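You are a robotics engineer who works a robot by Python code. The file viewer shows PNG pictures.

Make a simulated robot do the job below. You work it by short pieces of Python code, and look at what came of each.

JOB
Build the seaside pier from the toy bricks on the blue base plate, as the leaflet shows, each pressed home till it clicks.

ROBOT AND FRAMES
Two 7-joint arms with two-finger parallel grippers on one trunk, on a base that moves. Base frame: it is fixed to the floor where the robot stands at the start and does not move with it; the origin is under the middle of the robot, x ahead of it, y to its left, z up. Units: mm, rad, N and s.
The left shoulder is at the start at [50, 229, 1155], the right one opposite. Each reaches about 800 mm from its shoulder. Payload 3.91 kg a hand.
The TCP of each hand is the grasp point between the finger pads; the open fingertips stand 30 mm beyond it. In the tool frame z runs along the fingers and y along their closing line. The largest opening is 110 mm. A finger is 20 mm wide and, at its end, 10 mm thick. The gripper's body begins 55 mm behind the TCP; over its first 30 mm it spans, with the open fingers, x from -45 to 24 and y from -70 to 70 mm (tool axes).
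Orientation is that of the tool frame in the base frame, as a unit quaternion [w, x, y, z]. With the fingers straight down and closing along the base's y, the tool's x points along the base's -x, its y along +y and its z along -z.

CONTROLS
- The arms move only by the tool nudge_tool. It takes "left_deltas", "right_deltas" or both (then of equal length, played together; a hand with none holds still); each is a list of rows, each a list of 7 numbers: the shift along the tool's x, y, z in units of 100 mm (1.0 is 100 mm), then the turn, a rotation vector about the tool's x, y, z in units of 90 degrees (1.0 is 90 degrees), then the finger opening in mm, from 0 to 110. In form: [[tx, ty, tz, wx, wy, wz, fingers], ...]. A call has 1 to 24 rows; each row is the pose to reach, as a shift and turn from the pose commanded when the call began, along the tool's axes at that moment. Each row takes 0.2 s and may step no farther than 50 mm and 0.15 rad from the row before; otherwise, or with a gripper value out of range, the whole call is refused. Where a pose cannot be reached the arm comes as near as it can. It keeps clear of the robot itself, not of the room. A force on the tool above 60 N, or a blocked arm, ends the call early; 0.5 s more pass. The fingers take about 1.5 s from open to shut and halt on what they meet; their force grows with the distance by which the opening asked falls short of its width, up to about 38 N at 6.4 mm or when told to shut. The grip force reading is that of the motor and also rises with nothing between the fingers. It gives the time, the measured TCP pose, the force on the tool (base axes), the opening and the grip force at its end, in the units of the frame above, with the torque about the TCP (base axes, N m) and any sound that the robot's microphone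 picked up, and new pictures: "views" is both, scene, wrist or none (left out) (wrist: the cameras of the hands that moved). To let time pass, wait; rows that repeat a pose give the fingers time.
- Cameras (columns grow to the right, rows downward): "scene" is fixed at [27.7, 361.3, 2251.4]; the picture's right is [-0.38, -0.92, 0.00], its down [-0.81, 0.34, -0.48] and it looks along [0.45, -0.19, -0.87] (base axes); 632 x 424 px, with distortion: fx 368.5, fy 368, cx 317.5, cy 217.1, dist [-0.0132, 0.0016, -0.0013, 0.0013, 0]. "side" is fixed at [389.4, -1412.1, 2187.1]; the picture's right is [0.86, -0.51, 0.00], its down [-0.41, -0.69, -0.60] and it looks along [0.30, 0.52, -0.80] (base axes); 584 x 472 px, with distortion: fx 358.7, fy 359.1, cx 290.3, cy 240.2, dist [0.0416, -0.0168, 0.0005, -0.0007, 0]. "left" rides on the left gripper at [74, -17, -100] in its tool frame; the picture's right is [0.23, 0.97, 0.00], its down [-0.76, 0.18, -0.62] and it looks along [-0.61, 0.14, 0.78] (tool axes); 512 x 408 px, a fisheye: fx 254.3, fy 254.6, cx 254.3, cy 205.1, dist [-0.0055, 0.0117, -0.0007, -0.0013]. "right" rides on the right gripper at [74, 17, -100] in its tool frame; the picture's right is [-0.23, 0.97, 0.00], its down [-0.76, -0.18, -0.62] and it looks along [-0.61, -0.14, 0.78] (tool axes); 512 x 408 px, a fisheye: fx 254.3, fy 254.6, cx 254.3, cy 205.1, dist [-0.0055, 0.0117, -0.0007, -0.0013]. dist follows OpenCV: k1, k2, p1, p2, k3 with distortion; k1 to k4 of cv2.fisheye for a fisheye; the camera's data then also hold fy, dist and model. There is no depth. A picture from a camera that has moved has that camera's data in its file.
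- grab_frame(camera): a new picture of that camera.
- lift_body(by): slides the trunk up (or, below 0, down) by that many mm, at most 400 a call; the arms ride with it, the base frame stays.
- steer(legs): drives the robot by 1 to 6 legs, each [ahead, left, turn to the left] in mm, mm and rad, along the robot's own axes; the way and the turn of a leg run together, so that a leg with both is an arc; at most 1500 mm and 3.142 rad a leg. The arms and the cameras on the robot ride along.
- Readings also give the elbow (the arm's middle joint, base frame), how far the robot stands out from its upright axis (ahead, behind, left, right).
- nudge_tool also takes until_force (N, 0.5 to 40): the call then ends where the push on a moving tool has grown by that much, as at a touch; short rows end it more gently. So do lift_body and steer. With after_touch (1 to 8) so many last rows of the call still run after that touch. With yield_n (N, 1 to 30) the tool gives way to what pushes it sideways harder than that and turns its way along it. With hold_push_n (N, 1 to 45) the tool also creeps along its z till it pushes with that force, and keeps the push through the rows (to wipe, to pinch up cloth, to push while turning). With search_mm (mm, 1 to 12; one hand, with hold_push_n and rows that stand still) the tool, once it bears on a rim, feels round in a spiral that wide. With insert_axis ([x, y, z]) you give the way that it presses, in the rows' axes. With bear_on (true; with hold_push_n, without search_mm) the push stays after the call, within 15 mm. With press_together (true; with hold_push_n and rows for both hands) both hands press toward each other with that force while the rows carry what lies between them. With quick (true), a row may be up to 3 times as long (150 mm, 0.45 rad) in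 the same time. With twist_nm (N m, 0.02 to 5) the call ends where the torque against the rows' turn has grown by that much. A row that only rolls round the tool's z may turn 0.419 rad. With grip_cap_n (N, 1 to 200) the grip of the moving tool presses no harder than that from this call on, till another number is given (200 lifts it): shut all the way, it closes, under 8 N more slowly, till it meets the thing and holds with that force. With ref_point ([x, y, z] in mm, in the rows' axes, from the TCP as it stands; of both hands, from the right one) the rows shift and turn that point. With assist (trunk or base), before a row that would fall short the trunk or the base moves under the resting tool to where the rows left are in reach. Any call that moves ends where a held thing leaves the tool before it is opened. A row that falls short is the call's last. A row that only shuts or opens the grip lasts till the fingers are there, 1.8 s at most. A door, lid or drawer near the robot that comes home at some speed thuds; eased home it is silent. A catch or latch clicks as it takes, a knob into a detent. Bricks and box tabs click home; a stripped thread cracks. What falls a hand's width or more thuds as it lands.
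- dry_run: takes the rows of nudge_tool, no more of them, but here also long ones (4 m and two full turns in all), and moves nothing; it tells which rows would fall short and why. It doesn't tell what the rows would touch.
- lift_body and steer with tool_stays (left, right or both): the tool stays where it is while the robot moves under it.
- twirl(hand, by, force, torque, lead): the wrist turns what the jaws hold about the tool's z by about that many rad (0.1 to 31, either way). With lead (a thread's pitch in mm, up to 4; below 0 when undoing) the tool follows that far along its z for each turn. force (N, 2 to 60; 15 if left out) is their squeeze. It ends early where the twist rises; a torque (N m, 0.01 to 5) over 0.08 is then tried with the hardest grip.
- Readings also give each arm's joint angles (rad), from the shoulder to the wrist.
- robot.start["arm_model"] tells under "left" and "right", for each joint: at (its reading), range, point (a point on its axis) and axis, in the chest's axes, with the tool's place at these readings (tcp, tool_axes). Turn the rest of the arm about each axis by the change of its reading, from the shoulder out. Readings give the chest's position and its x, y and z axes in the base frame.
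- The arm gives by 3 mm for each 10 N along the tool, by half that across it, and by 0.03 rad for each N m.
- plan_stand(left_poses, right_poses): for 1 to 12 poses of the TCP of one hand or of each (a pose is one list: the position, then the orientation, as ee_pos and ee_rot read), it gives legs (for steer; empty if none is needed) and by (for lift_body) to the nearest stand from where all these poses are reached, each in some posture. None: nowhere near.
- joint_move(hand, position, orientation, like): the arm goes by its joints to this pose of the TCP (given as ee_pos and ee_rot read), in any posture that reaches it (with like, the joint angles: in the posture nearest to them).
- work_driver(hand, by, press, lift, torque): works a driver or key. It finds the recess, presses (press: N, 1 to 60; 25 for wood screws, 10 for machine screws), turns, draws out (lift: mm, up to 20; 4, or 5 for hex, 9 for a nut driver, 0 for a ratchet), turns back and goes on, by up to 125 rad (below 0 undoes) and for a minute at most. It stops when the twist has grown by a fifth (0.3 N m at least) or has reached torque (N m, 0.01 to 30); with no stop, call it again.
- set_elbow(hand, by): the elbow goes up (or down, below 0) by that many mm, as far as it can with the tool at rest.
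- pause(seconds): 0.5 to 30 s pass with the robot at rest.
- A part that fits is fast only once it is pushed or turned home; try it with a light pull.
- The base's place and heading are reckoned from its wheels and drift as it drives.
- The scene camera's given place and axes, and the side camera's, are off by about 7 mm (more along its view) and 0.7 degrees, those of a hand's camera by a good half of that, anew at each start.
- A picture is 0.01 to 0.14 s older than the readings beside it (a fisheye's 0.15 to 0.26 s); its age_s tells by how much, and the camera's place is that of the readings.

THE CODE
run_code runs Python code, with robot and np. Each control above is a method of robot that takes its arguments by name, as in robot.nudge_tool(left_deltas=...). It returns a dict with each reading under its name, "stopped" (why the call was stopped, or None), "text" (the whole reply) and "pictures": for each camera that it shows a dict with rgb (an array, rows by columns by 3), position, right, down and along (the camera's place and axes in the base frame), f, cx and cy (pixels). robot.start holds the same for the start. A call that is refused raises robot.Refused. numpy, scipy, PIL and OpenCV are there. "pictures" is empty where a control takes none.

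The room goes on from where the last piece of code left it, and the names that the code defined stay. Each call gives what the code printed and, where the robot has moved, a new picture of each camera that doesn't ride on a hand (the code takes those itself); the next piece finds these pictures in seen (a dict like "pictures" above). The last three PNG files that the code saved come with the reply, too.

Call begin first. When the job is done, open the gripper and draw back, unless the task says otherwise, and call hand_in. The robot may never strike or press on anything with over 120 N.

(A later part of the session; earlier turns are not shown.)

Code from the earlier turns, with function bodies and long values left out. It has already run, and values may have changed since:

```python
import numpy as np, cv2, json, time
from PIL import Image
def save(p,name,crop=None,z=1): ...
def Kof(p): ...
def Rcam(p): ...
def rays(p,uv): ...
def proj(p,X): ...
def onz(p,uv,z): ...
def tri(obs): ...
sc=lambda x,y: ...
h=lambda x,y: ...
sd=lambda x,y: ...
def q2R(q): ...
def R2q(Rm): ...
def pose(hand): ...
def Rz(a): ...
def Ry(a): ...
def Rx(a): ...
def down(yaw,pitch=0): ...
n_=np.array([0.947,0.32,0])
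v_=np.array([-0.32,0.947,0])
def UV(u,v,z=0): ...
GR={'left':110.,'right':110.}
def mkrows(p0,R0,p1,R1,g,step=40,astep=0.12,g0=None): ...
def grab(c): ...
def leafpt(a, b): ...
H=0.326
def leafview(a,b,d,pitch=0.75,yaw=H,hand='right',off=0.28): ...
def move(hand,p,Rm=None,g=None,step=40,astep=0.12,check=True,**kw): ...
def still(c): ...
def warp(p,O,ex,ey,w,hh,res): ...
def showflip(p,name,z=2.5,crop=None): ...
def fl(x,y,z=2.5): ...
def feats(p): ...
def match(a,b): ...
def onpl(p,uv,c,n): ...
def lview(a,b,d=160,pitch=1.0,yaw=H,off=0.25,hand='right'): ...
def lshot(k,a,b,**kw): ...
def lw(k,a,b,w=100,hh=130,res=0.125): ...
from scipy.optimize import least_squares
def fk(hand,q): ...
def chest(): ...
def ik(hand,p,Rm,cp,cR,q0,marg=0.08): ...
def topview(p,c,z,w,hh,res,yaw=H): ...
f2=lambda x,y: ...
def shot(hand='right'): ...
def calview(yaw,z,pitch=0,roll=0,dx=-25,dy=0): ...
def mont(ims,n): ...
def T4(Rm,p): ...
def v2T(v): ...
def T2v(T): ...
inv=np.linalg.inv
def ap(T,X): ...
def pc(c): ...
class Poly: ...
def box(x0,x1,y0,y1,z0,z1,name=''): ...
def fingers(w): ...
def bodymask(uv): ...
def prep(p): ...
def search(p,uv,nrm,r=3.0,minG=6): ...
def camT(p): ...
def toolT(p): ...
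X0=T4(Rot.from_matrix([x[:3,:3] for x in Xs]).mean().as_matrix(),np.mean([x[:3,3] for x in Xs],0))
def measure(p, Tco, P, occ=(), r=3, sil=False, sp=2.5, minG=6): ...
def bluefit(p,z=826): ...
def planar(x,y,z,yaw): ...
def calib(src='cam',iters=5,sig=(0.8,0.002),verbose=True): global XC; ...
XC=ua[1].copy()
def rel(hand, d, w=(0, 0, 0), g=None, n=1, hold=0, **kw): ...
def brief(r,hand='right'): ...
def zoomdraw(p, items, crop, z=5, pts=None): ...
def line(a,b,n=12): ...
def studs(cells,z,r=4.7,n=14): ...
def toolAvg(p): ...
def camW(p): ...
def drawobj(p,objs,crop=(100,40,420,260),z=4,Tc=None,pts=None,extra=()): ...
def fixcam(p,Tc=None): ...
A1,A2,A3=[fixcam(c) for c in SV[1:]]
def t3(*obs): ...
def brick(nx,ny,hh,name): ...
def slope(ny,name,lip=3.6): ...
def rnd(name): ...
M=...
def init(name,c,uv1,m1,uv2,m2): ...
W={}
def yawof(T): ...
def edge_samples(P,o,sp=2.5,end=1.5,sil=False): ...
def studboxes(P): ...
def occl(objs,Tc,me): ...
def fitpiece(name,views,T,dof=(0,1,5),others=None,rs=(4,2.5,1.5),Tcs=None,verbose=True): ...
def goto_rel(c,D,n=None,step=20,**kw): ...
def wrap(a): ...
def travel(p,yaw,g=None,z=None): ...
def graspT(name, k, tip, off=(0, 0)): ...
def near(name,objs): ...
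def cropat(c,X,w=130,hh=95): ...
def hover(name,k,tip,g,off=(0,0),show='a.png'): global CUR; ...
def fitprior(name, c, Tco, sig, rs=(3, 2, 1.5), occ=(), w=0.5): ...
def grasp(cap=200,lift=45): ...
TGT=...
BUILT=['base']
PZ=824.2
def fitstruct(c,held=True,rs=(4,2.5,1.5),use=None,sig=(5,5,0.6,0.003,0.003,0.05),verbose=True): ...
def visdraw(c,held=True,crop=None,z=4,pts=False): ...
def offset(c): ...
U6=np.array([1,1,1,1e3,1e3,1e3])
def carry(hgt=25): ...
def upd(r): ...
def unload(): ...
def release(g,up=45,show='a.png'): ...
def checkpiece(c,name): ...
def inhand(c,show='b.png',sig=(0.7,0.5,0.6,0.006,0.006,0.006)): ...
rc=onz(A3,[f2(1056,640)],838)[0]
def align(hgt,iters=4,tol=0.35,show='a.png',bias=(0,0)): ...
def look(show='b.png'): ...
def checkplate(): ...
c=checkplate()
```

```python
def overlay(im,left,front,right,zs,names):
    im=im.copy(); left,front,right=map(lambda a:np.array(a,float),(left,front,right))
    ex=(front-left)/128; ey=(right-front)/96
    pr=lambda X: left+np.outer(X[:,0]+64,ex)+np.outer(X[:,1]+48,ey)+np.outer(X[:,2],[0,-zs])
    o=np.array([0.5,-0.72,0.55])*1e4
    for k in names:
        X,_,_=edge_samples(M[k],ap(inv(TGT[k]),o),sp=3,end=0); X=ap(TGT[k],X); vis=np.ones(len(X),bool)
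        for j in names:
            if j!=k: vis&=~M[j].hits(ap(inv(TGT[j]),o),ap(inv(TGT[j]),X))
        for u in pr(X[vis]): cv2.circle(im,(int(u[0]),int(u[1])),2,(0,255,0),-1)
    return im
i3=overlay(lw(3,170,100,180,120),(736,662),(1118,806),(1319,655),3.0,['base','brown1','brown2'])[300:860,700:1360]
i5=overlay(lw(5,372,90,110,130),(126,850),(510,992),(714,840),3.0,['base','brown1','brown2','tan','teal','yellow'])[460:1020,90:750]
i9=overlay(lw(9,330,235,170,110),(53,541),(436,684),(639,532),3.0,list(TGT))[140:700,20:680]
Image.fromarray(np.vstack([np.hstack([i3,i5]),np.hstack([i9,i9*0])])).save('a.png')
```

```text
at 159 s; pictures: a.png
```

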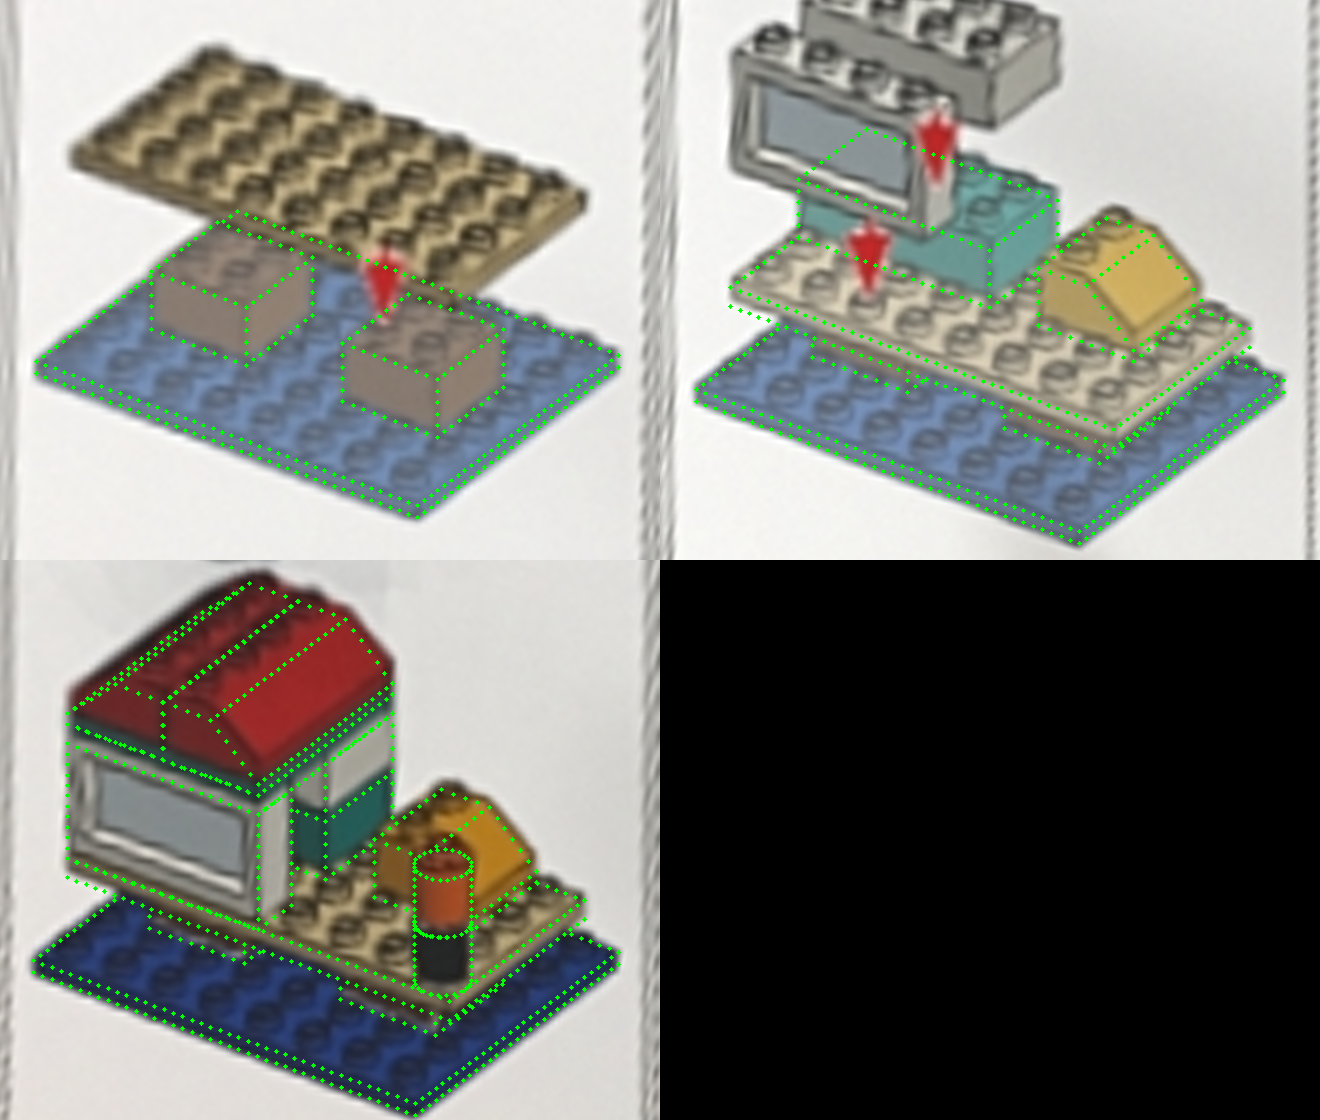

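```python
def touch(d=10,f=4):
    r=rel('right',[0,0,d],n=int(d*1.2),until_force=f); print(' touch',bool(r['stopped']),r['right_ee_pos'],r['right_contact_force'],r.get('heard')); return r
def press(F,hold=9,**kw):
    r=rel('right',[0,0,0],hold=hold,hold_push_n=F,**kw)
    print(' press',F,'pos',r['right_ee_pos'],'force',r['right_contact_force'],'torque',r['right_torque'],'grip',r['right_grip_width'],'HEARD:',r.get('heard'),'stopped',r['stopped'])
    return r
align(7,show=None); touch(); o=look(None)
if np.hypot(o[0],o[1])<0.8:
    r=press(22); o=look()
```

```text
in hand vs nominal [ 0.22  0.05 -0.82 -2.95 -0.27  1.31] n 86 med 0.27
 plate [493.77 645.09 823.75] -0.9905 tilt [-0.23 -1.61] n 328 med 0.23 
 offset [ 2.64 -0.97 29.56 -2.57 -5.38  5.48]
 in hand vs nominal [ 0.04 -0.08 -0.33 -1.88  0.52 -1.28] n 88 med 0.16
 plate [494.17 643.76 824.02] -0.992 tilt [-1.68 -0.99] n 333 med 0.23 
 offset [ 0.15 -0.08  7.76 -0.31 -5.58  4.08]
 touch True [509.5, 619.2, 865.2] [0.2, -0.1, 0.1] None
 in hand vs nominal [ 0.09 -0.07 -0.52 -2.3  -0.4  -0.26] n 89 med 0.23
 plate [494.13 643.31 824.03] -0.9971 tilt [-0.4  -0.59] n 283 med 0.40 
 offset [-2.78 -0.14  3.91 -2.21 -7.4  10.16]
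at 164 s; pictures: scene, side
```

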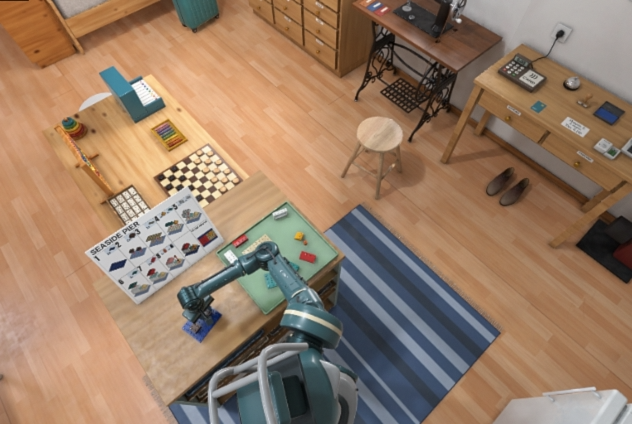

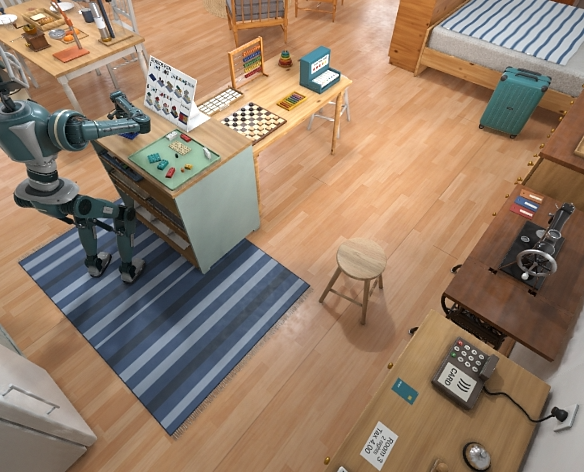

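```python
c=CUR['c']; Image.fromarray(visdraw(c)).save('a.png')
print(c['tcp'],T2v(inv(toolT(c))@camT(c)@inv(X0))*U6)
for i in range(2):
    fitstruct(c,rs=(7,5,3,1.5),verbose=2); print(offset(c)*U6)
Image.fromarray(visdraw(c)).save('b.png')
```

```text
[509.5 619.2 865.2] [-0.33 -0.74  0.63 -1.88 -0.13 -0.33]
 plate [494.14 643.31 824.03] -0.997 tilt [-0.37 -0.57] n 285 med 0.39 {'base': (208, 0.45), 'brown1': (77, 0.27)}
[-2.78 -0.15  3.91 -2.23 -7.42 10.09]
 plate [494.14 643.31 824.03] -0.997 tilt [-0.38 -0.66] n 285 med 0.40 {'base': (209, 0.46), 'brown1': (76, 0.25)}
[-2.78 -0.15  3.91 -2.22 -7.34 10.11]
at 164 s; pictures: a.png, b.png
```

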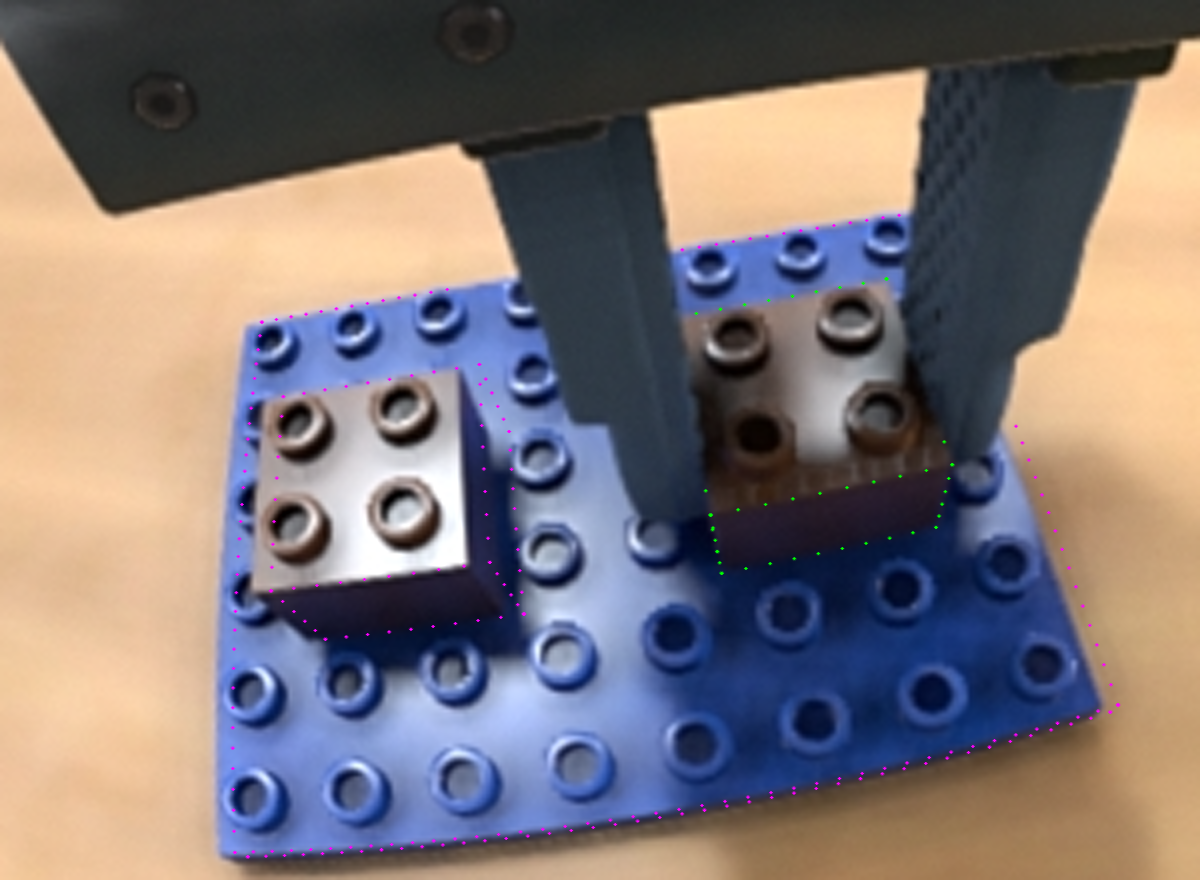

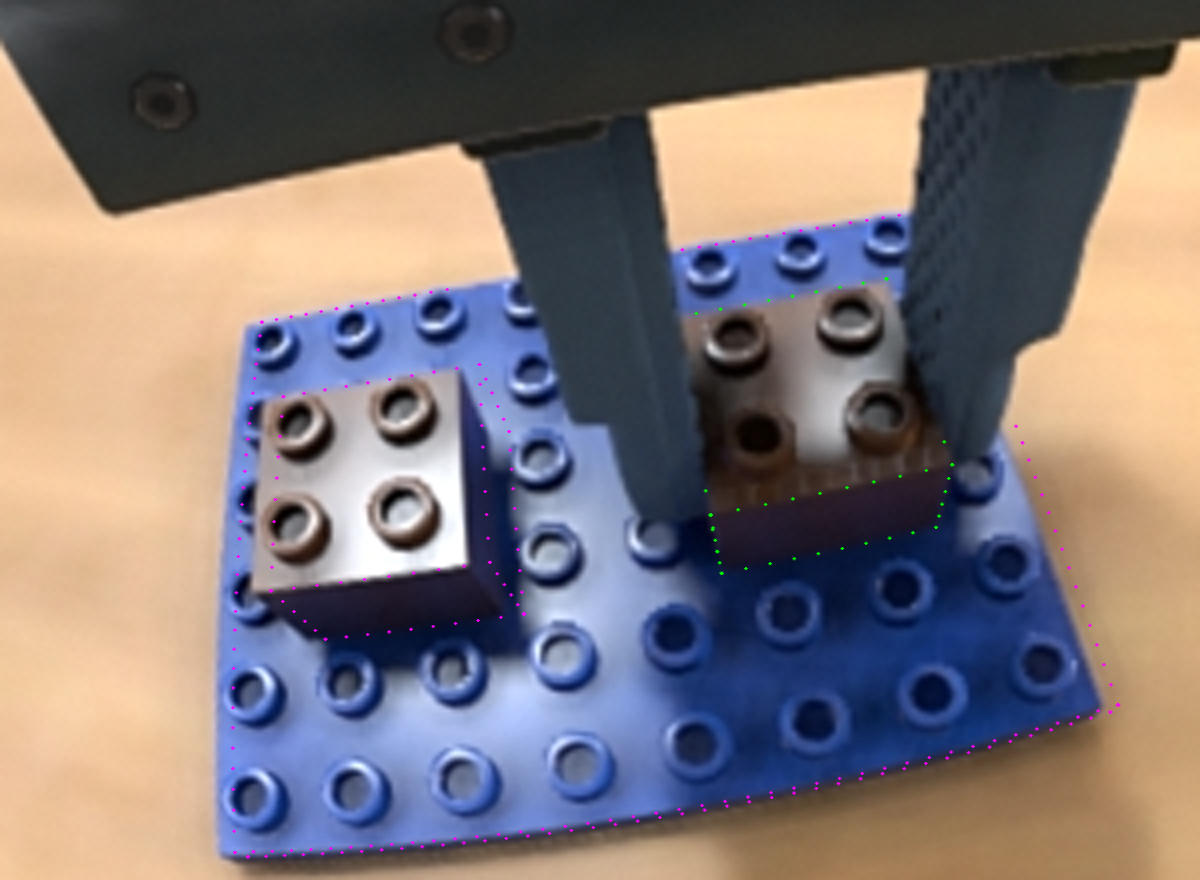

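```python
def grads(c):
    if 'gx' not in c:
        im=cv2.GaussianBlur(prep(c),(0,0),0.7); c['gx']=cv2.Sobel(im,cv2.CV_32F,1,0,ksize=3)/8; c['gy']=cv2.Sobel(im,cv2.CV_32F,0,1,ksize=3)/8
    return c['gx'],c['gy']
def escore(c,uv,nr):
    gx,gy=grads(c); u=uv[...,0].astype(np.float32); v=uv[...,1].astype(np.float32)
    a=cv2.remap(gx,u,v,cv2.INTER_LINEAR); b=cv2.remap(gy,u,v,cv2.INTER_LINEAR)
    gn=np.linalg.norm(a*nr[None,:,0,None]+b*nr[None,:,1,None],axis=2); gt=np.linalg.norm(-a*nr[None,:,1,None]+b*nr[None,:,0,None],axis=2)
    return np.sqrt(np.maximum(gn-gt,0)).mean(1)
def vis_samples(p,Tco,P,occ,sp=2):
    o=inv(Tco)[:3,3]; X,D,ID=edge_samples(P,o,sp=sp); Xc=ap(Tco,X); vis=np.ones(len(X),bool)
    for Q,Tq,gr in list(occ)+[(f,inv(XC),1.5) for f in fingers(p['grip'])]:
        iq=inv(Tq); vis&=~Q.hits(iq[:3,3],ap(iq,Xc),gr)
    uv=pc(Xc); t=pc(ap(Tco,X+D*0.1))-uv; t/=np.linalg.norm(t,axis=1)[:,None]; nrm=np.c_[-t[:,1],t[:,0]]
    vis&=bodymask(uv); return X[vis],nrm[vis]
def structsamples(c,Tcp,held,use):
    XS=[];NS=[];KS=[]
    st=[(b,Tcp@TGT[k],0.3) for k in BUILT for b in studboxes(M[k])]
    for k in (use or BUILT):
        occ=[(M[j],Tcp@TGT[j],0.0) for j in BUILT if j!=k]+st
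        if held: occ+=[(M[CUR['name']],inv(XC)@CUR['Tto'],1.2)]+[(b,inv(XC)@CUR['Tto'],1.0) for b in studboxes(M[CUR['name']])]
        X,nr=vis_samples(c,Tcp@TGT[k],M[k],occ)
        if len(X): XS.append(ap(TGT[k],X));NS.append(nr);KS+=[k]*len(X)
    return np.vstack(XS),np.vstack(NS),np.array(KS)
def fitstruct(c,held=True,rs=(3,2,1.5),use=None,sig=(5,5,0.6,0.003,0.003,0.05),verbose=True,rng=5):
    Tc=camW(c); T=W['base'].copy(); T0_=planar(T[0,3],T[1,3],PZ,yawof(T)); sig=np.array(sig,float)
    X,nr,KS=structsamples(c,inv(Tc)@T0_,held,use)
    cand=[(dx,dy,da) for dx in np.arange(-rng,rng+.1,0.5) for dy in np.arange(-rng,rng+.1,0.5) for da in(-0.012,0,0.012)]
    uv=np.array([pc(ap(inv(Tc)@T0_@planar(a,b,0,d),X)) for a,b,d in cand]); sc_=escore(c,uv,nr); a,b,d=cand[int(np.argmax(sc_))]
    T0_=T0_@planar(a,b,0,d); x=np.zeros(6)
    X0_,nr0,KS0=structsamples(c,inv(Tc)@T0_,held,use)
    for r in rs:
        u0=pc(ap(inv(Tc)@T0_@v2T(x),X0_)); off,ok,g=search(c,u0,nr0,r); X=X0_[ok];nr=nr0[ok];uv=(u0+off[:,None]*nr0)[ok];KS=KS0[ok]
        def err(x): return ((pc(ap(inv(Tc)@T0_@v2T(x),X))-uv)*nr).sum(1)
        w=max(0.5,r/3)
        def f(x):
            e=err(x)/w
            return np.r_[0.5*np.sign(e)*np.sqrt(np.log1p(e**2)),x/sig]
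        x=least_squares(f,x,x_scale=sig).x
    Tp=T0_@v2T(x); c['Tp']=Tp; e=err(x); c['med']=np.median(abs(e))
    W['base']=planar(Tp[0,3],Tp[1,3],PZ,yawof(Tp))
    if verbose: print(' plate',Tp[:3,3],round(yawof(Tp),4),'tilt',x[3:5]*1e3,'n',len(X),'/',len(X0_),'med %.2f'%np.median(abs(e)),{k:(int((KS==k).sum()),round(float(np.median(abs(e[KS==k]))),2)) for k in BUILT if (KS==k).any()} if verbose==2 else '')
    return Tp
fitstruct(c,verbose=2); print(offset(c)*U6); Image.fromarray(visdraw(c)).save('b.png')
```

```text
plate [492.39 645.66 824.56] -0.9937 tilt [-1.97 -1.73] n 336 / 339 med 0.22 {'base': (223, 0.23), 'brown1': (113, 0.21)}
[ 0.14 -0.07  3.35 -0.64 -6.27  6.78]
at 164 s; pictures: b.png
```

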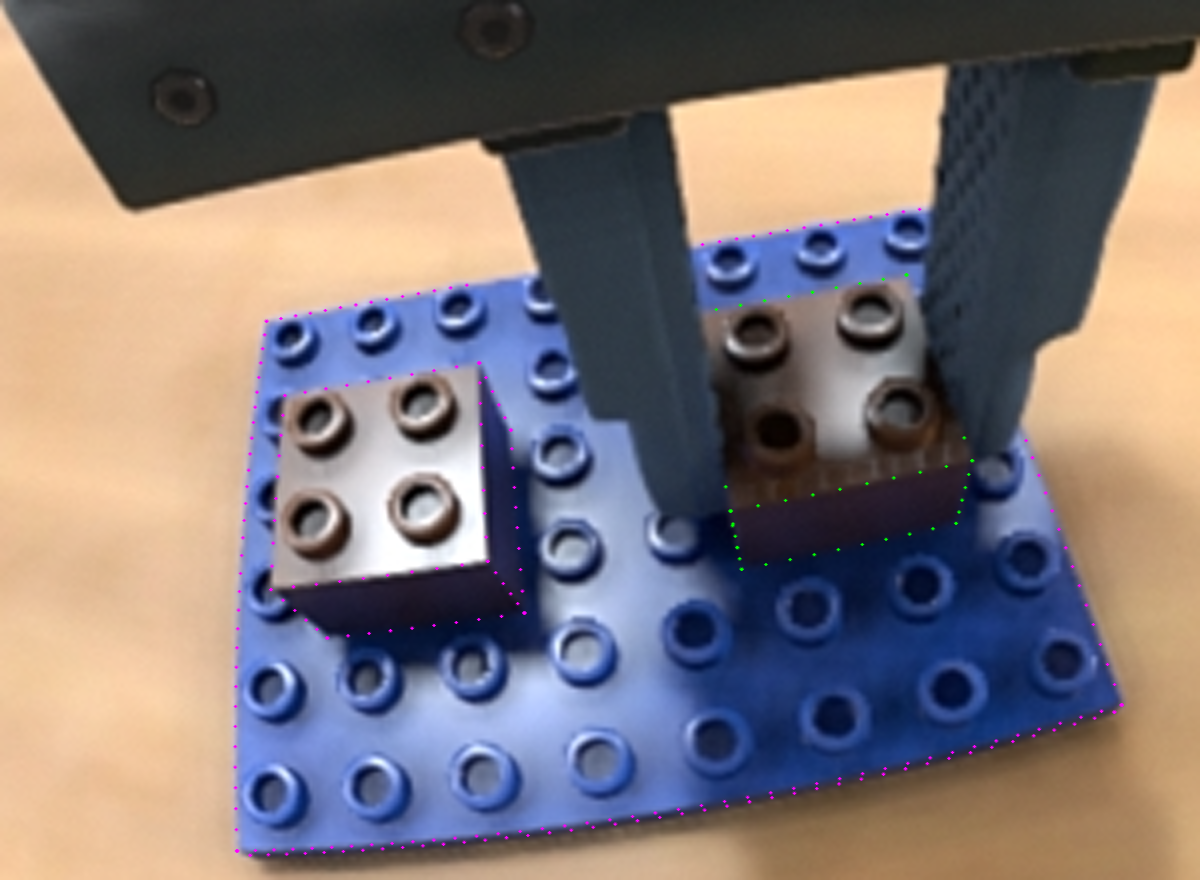

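```python
r=press(22); o=look(None)
if r.get('heard') and abs(o[2])<1:
    release(42,show='b.png')
    W['tan']=W['tan']
    hover('tan',2,0.6,80)
```

```text
press 22 pos [509.3, 618.9, 861.2] force [-0.8, -4.8, 21.9] torque [-0.15, 0.26, 0.08] grip 30.3 HEARD: click stopped None
 in hand vs nominal [ 0.09  0.03 -0.65 -1.1  -0.01 -0.04] n 89 med 0.33
 plate [491.74 645.7  823.9 ] -0.9938 tilt [-2.04 -1.43] n 335 / 338 med 0.22 
 offset [ 0.05  0.14 -0.08 -0.19 -0.79  7.7 ]
 force [0.33, 0.8, 2.45]
{'time_s': 170.3, 'ee_pos': [511.2, 618.6, 861.2], 'contact_force': [0.6, 0.7, 1.9], 'mean force': [0.23, 0.59, 2.03], 'torque': [0.04, 0.04, -0.03], 'grip_width': 42.4, 'grasp_force': 0.1}
 plate [491.03 647.47 823.62] -0.9923 tilt [-1.25 -0.22] n 456 / 471 med 0.22 {'base': (255, 0.21), 'brown1': (109, 0.22), 'brown2': (92, 0.26)}
  brown2 vs its place [ 0.14  0.25 -0.5  -1.46  6.1   8.88] 127 0.16
tan [698.33 345.17 822.8 ] -1.231 n 216 med 0.19
 err [ 0.11  0.1  10.79  2.49 -0.12 -1.88]
tan [697.98 344.8  822.8 ] -1.231 n 214 med 0.17
 err [ 0.2   0.16  0.24 -3.14 -4.13  2.4 ]
tan [697.94 344.74 822.8 ] -1.231 n 214 med 0.14
 to grasp [ 0.04  0.33 21.74 -3.22 -4.14  2.02] [1.0, 1.382, -1.19, 1.573, 1.463, -1.389, -0.923]
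at 180 s; pictures: scene, side, b.png, a.png
```

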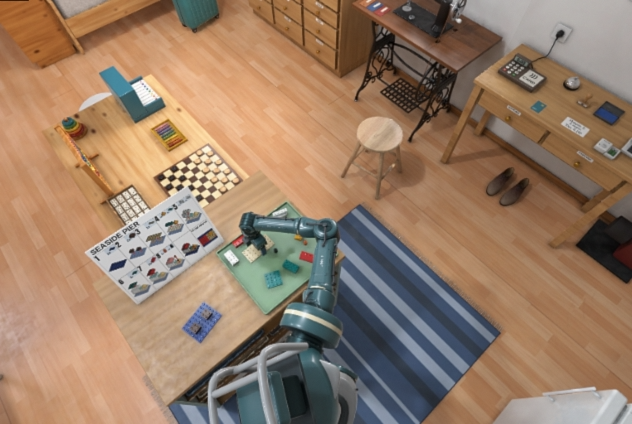

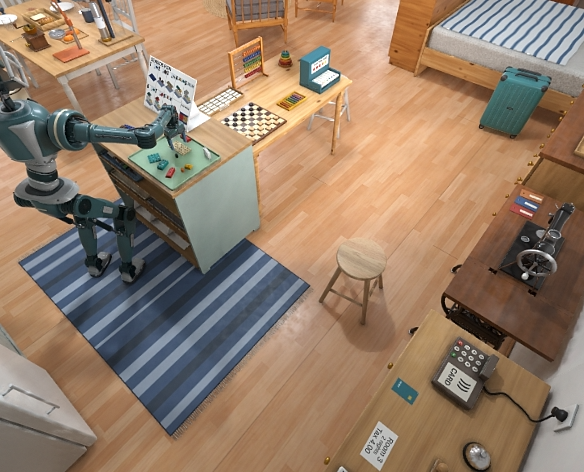

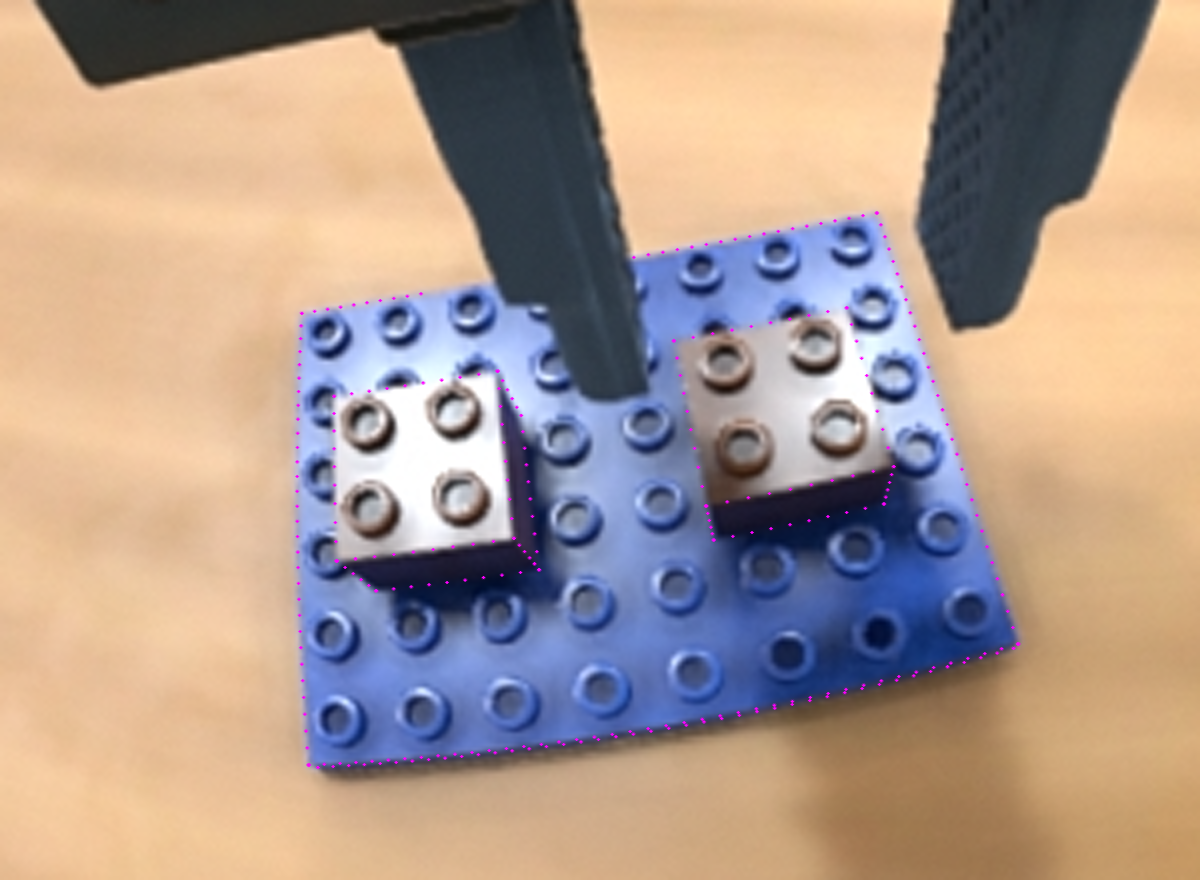

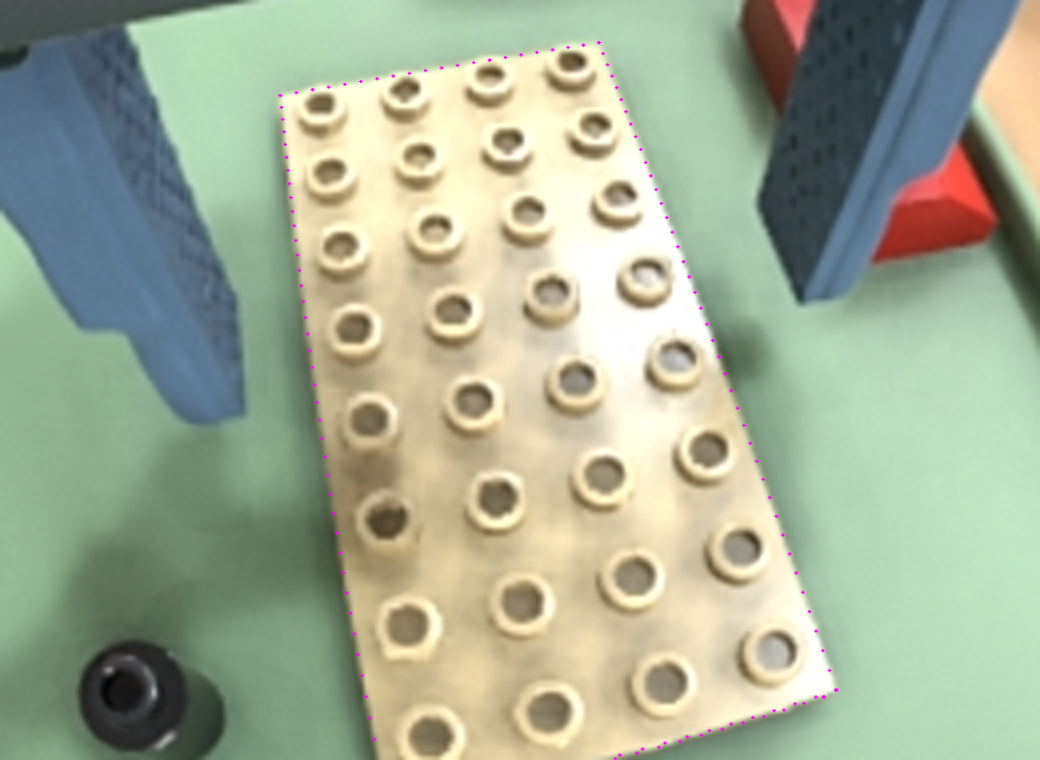

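```python
def grasp(cap=200,lift=45,floor=False):
    name=CUR['name']; D=W[name]@CUR['Gt']
    if floor: D=D.copy(); D[2,3]+=2.5
    r=goto_rel(CUR['c'],D,step=4,until_force=5)
    if r['stopped']: brief(r); raise RuntimeError('touched')
    c=shot(); W[name]=fitpiece(name,[c],W[name],rs=(4,3,1.5)); d=T2v(inv(toolAvg(c))@W[name]@CUR['Gt']); print(' at grasp',d*U6)
    if floor:
        rel('right',[d[0],d[1],0]); touch(7,3); rel('right',[0,0,-0.2]); c=shot(); W[name]=fitpiece(name,[c],W[name],rs=(4,3,1.5))
    elif abs(d[1])>0.6 or abs(d[0])>0.8 or abs(d[2])>1.2: rel('right',d[:3]); c=shot(); W[name]=fitpiece(name,[c],W[name],rs=(4,3,1.5))
    Tto=inv(toolAvg(c))@W[name]
    wd=2*abs(ap(inv(CUR['Gt']),M[name].V)[:,1]).max()
    if GR['right']>wd+7: rel('right',[0,0,0],g=wd+3.5)
    r=rel('right',[0,0,0],g=0,hold=1,grip_cap_n=cap); print(' grip',r['right_grip_width'],r['right_grasp_force'],r['right_contact_force'])
    N=inv(CUR['Gt']); N[0,3]=Tto[0,3]; N[2,3]=Tto[2,3]; CUR['Tto']=N
    rel('right',[0,0,-6],n=2); r=rel('right',[0,0,-lift+6],n=3); print(' grip',r['right_grip_width'],r['right_grasp_force'],r.get('heard'))
    c=shot(); inhand(c)
grasp(floor=True)
carry(30); c=checkplate(); Image.fromarray(visdraw(c,crop=(110,40,410,260))).save('a.png')
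```

```text
tan [697.54 344.98 822.8 ] -1.23 n 205 med 0.19
 at grasp [-0.51  0.56  1.79  3.65  2.42  1.7 ]
 touch True [696.8, 342.9, 854.8] [-0.2, 0.3, 1.2] None
tan [697.38 344.13 822.8 ] -1.229 n 204 med 0.15
 grip 62.6 37.9 [-0.9, -0.1, 0.1]
 grip 62.6 37.6 None
 in hand vs nominal [ 0.07  0.33 -1.2  -0.73  3.06 -4.03] n 229 med 0.27
yaw 2.153340317143353
 plate [487.98 650.15 824.2 ] -0.9918 tilt [ 0.   -0.02] n 42 / 44 med 0.11 {'base': (42, 0.11)}
 moved [-3.92 -1.09  0.    0.    0.    0.48]
at 194 s; pictures: scene, side, b.png, a.png
```

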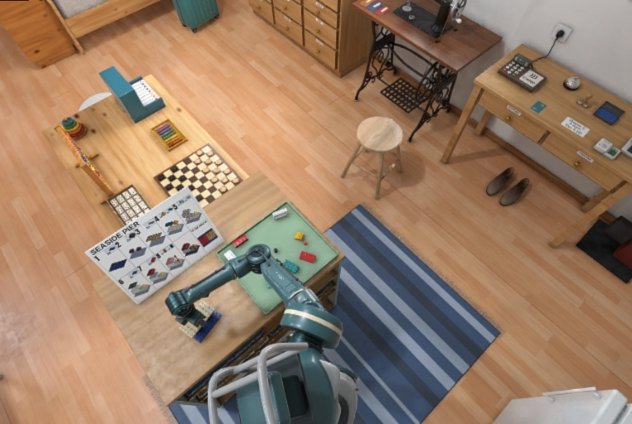

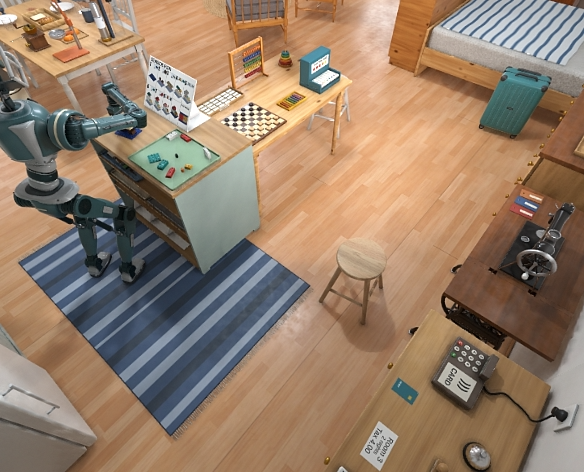

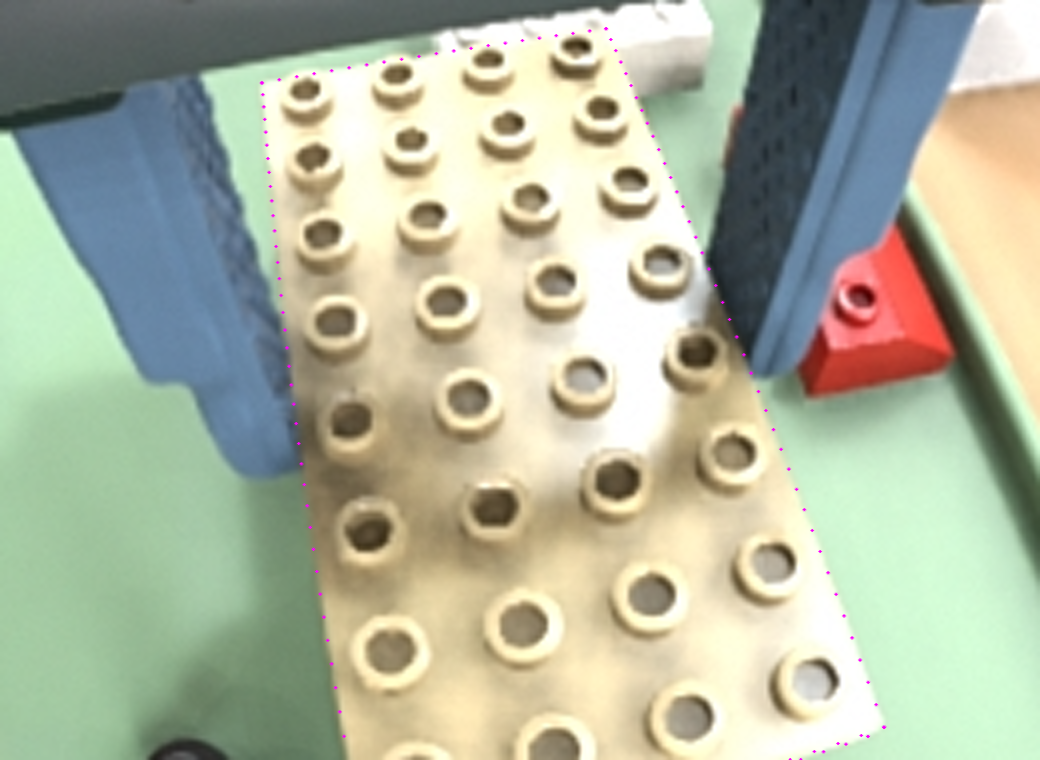

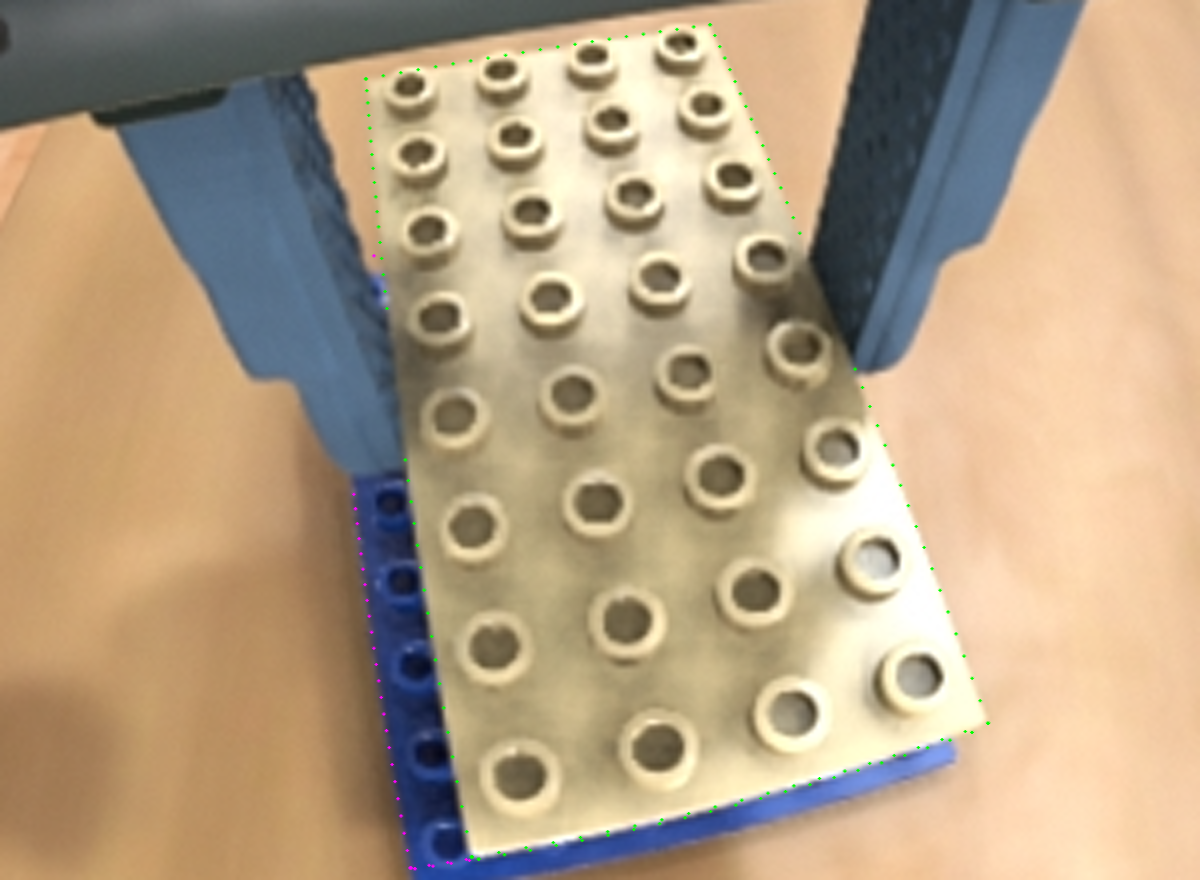

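```python
W['base']=planar(491.5,646.5,PZ,-0.993)
c['Tp']=W['base'].copy(); inhand(c,None)
goto_rel(c,W['base']@TGT['tan']@planar(0,0,8,0)@inv(CUR['Tto']),step=8)
c=shot(); inhand(c,None); fitstruct(c,rng=3,verbose=2); print(offset(c)*U6); Image.fromarray(visdraw(c,crop=(110,15,410,260))).save('a.png')
```

```text
in hand vs nominal [-0.04  0.29 -1.53  0.05 -1.84 -5.61] n 234 med 0.24
 in hand vs nominal [-0.07  0.23 -1.68 -0.01  0.61 -5.62] n 231 med 0.21
 plate [487.84 649.34 823.36] -0.9809 tilt [-0.35  0.03] n 80 / 83 med 0.27 {'base': (80, 0.27)}
[  3.69   1.03   8.56  -0.35   2.48 -15.84]
at 196 s; pictures: scene, side, a.png
```

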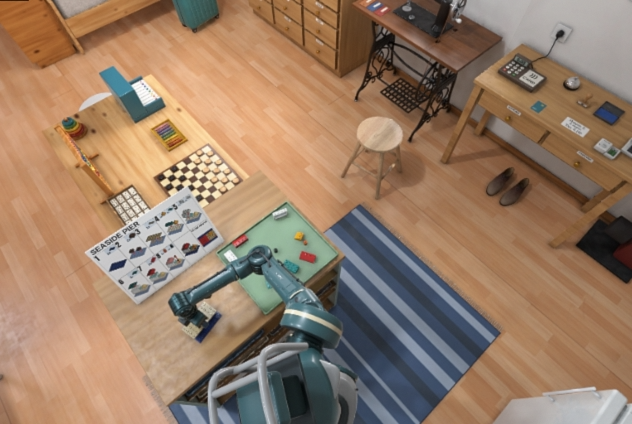

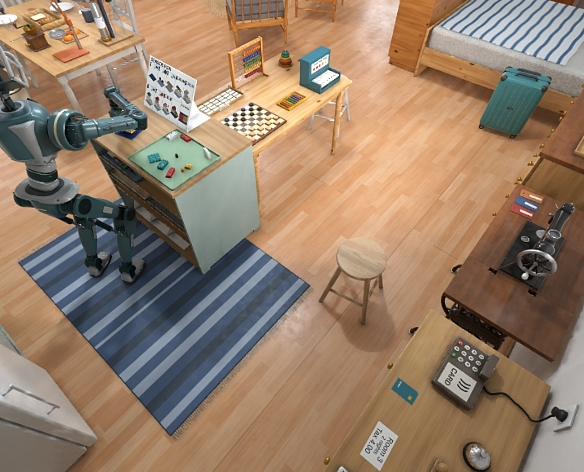

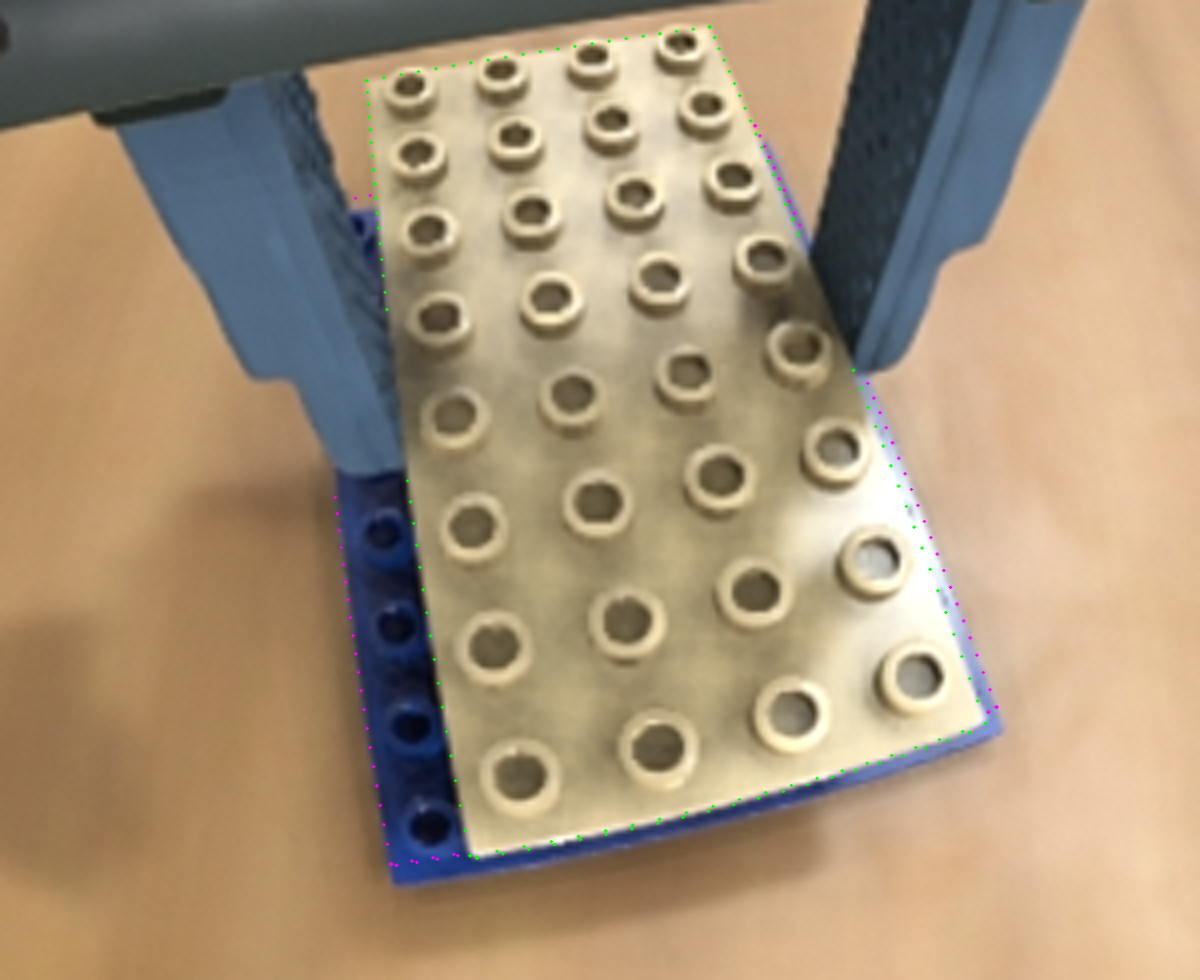

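```python
def polymask(c,items,dil=2):
    m=np.zeros(c['rgb'].shape[:2],np.uint8)
    for P,T in items:
        X=np.vstack([np.linspace(P.V[i],P.V[j],8) for i,j,_,_ in P.E]); uv=pc(ap(T,X))
        cv2.fillConvexPoly(m,np.round(cv2.convexHull(uv.astype(np.float32))*16).astype(np.int32),1,cv2.LINE_8,4)
    if dil: m=cv2.dilate(m,cv2.getStructuringElement(cv2.MORPH_ELLIPSE,(2*dil+1,2*dil+1)))
    return m>0
def fitstruct(c,held=True,rs=(3,2,1.5),use=None,sig=(5,5,0.6,0.003,0.003,0.05),verbose=True,rng=5):
    Tc=camW(c); T=W['base'].copy(); T0_=planar(T[0,3],T[1,3],PZ,yawof(T)); sig=np.array(sig,float)
    items=[(f,inv(XC)) for f in fingers(c['grip'])]
    if held: Th=inv(XC)@CUR['Tto']; items+=[(M[CUR['name']],Th)]+[(b,Th) for b in studboxes(M[CUR['name']])]
    mk=polymask(c,items,1); c.pop('gx',None); gx,gy=grads(c); gx[mk]=0; gy[mk]=0
    X,nr,KS=structsamples(c,inv(Tc)@T0_,False,use)
    cand=[(dx,dy,da) for dx in np.arange(-rng,rng+.1,0.5) for dy in np.arange(-rng,rng+.1,0.5) for da in(-0.012,0,0.012)]
    uv=np.array([pc(ap(inv(Tc)@T0_@planar(a,b,0,d),X)) for a,b,d in cand]); sc_=escore(c,uv,nr); a,b,d=cand[int(np.argmax(sc_))]
    T0_=T0_@planar(a,b,0,d); x=np.zeros(6)
    X0_,nr0,KS0=structsamples(c,inv(Tc)@T0_,False,use)
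    inm=lambda u: mk[np.clip(np.round(u[:,1]).astype(int),0,407),np.clip(np.round(u[:,0]).astype(int),0,511)]
    for r in rs:
        u0=pc(ap(inv(Tc)@T0_@v2T(x),X0_)); off,ok,g=search(c,u0,nr0,r); u1=u0+off[:,None]*nr0; ok&=~inm(u0)&~inm(u1)
        X=X0_[ok];nr=nr0[ok];uv=u1[ok];KS=KS0[ok]
        def err(x): return ((pc(ap(inv(Tc)@T0_@v2T(x),X))-uv)*nr).sum(1)
        w=max(0.5,r/3)
        def f(x):
            e=err(x)/w
            return np.r_[0.5*np.sign(e)*np.sqrt(np.log1p(e**2)),x/sig]
        x=least_squares(f,x,x_scale=sig).x
    Tp=T0_@v2T(x); c['Tp']=Tp; e=err(x); c['med']=np.median(abs(e)); c.pop('gx',None)
    W['base']=planar(Tp[0,3],Tp[1,3],PZ,yawof(Tp))
    if verbose: print(' plate',Tp[:3,3],round(yawof(Tp),4),'tilt',x[3:5]*1e3,'n',len(X),'/',int((~inm(u0)).sum()),'med %.2f'%np.median(abs(e)),{k:(int((KS==k).sum()),round(float(np.median(abs(e[KS==k]))),2)) for k in BUILT if (KS==k).any()} if verbose==2 else '')
    return Tp
W['base']=planar(491.5,646.5,PZ,-0.993)
fitstruct(c,rng=3,verbose=2); print(offset(c)*U6); Image.fromarray(visdraw(c,crop=(110,15,410,260))).save('a.png')
```

```text
plate [490.29 646.48 823.41] -0.9932 tilt [-0.39  0.5 ] n 170 / 171 med 0.21 {'base': (170, 0.21)}
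[-0.07  0.58  8.5  -0.32  2.   -3.55]
at 196 s; pictures: a.png
```

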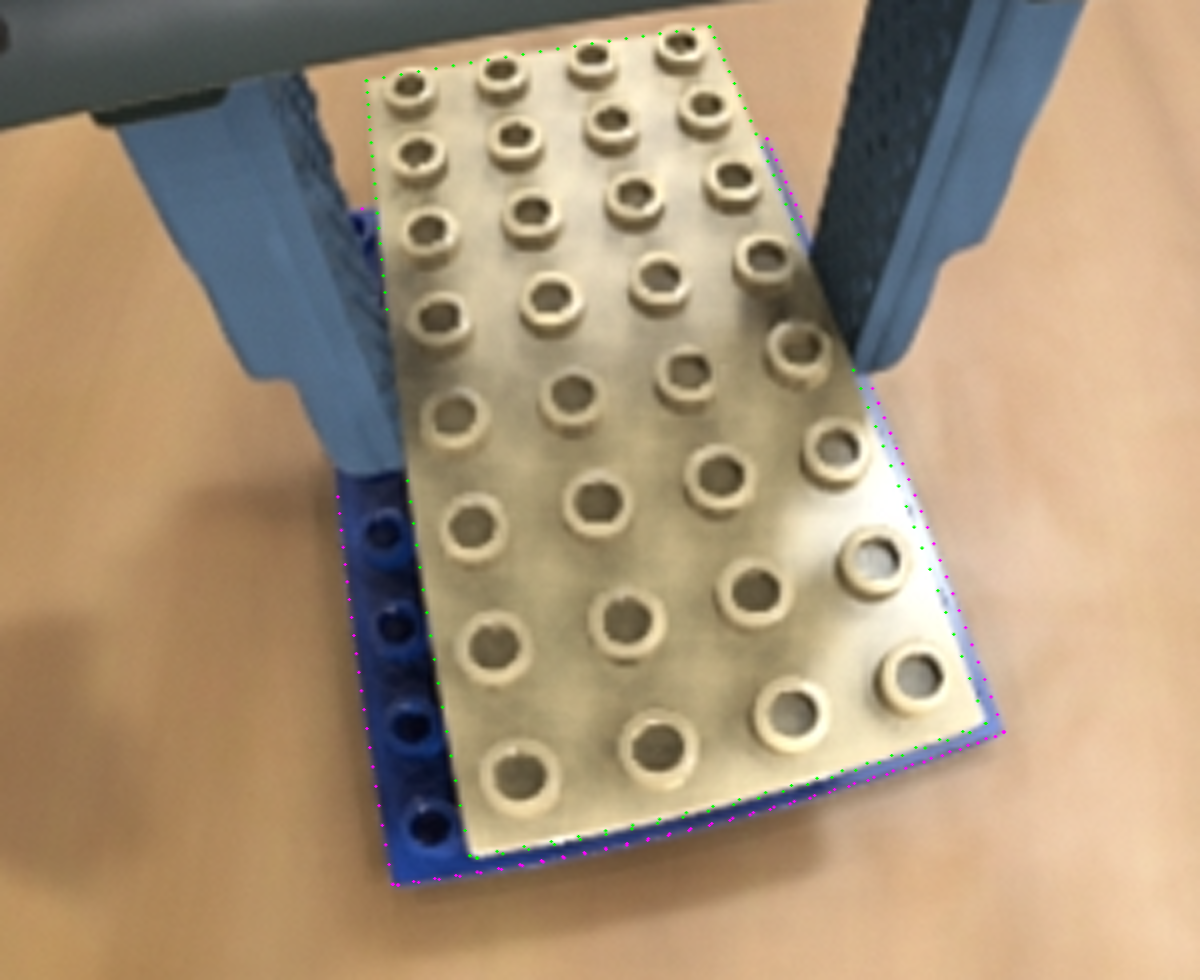

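```python
align(6.5,show=None); touch(); o=look(None)
if np.hypot(o[0],o[1])<0.8:
    r=press(25); o=look()
```

```text
in hand vs nominal [ 0.01  0.26 -1.43  0.36  0.81 -5.5 ] n 217 med 0.25
 plate [490.32 646.64 823.65] -0.9934 tilt [-0.32  0.12] n 169 / 169 med 0.19 
 offset [ 0.11  0.52  8.61 -0.02  2.54 -3.2 ]
 in hand vs nominal [-0.05  0.25 -1.58  0.25 -0.21 -5.42] n 226 med 0.23
 plate [489.37 646.33 823.81] -0.9894 tilt [-0.11  0.26] n 170 / 170 med 0.16 
 offset [0.28 0.72 6.72 0.18 3.46 2.62]
 in hand vs nominal [-0.05  0.26 -1.44  0.8  -1.09 -5.33] n 227 med 0.24
 plate [490.02 647.11 823.47] -0.9926 tilt [-0.34 -0.17] n 165 / 167 med 0.21 
 offset [ 0.63 -0.29  6.7   0.54  2.66  5.49]
 in hand vs nominal [-0.    0.27 -1.42  0.53 -0.19 -5.36] n 225 med 0.25
 plate [489.81 647.23 824.07] -0.9917 tilt [-0.1  -0.24] n 170 / 170 med 0.17 
 offset [-0.74  0.03  6.76 -7.35 -2.33 -5.41]
 in hand vs nominal [-0.05  0.25 -1.5   0.6  -0.76 -5.21] n 229 med 0.24
 plate [489.78 646.72 824.1 ] -0.9917 tilt [-0.19 -0.57] n 158 / 160 med 0.18 
 offset [ 0.69 -0.16  5.75 -0.49  2.14 -3.8 ]
 touch True [490.3, 645.9, 879.2] [-0.7, -1.0, 0.4] None
 in hand vs nominal [-0.04  0.25 -1.47  0.64 -1.12 -5.32] n 229 med 0.22
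 plate [489.99 646.88 823.82] -0.9971 tilt [-0.29 -0.31] n 163 / 166 med 0.18 
 offset [ 0.46 -0.04  4.09 -0.36  1.2   1.53]
 press 25 pos [491.2, 644.7, 875.9] force [0.8, -6.1, 24.6] torque [-0.12, 0.09, -0.03] grip 62.6 HEARD: click stopped None
 in hand vs nominal [-0.05  0.26 -1.37  1.05 -1.95 -4.81] n 229 med 0.22
 plate [490.94 646.02 823.91] -0.9973 tilt [-0.23 -0.19] n 159 / 165 med 0.18 
 offset [ 0.37 -0.04  0.62  5.08  2.69  2.17]
at 205 s; pictures: scene, side, b.png
```

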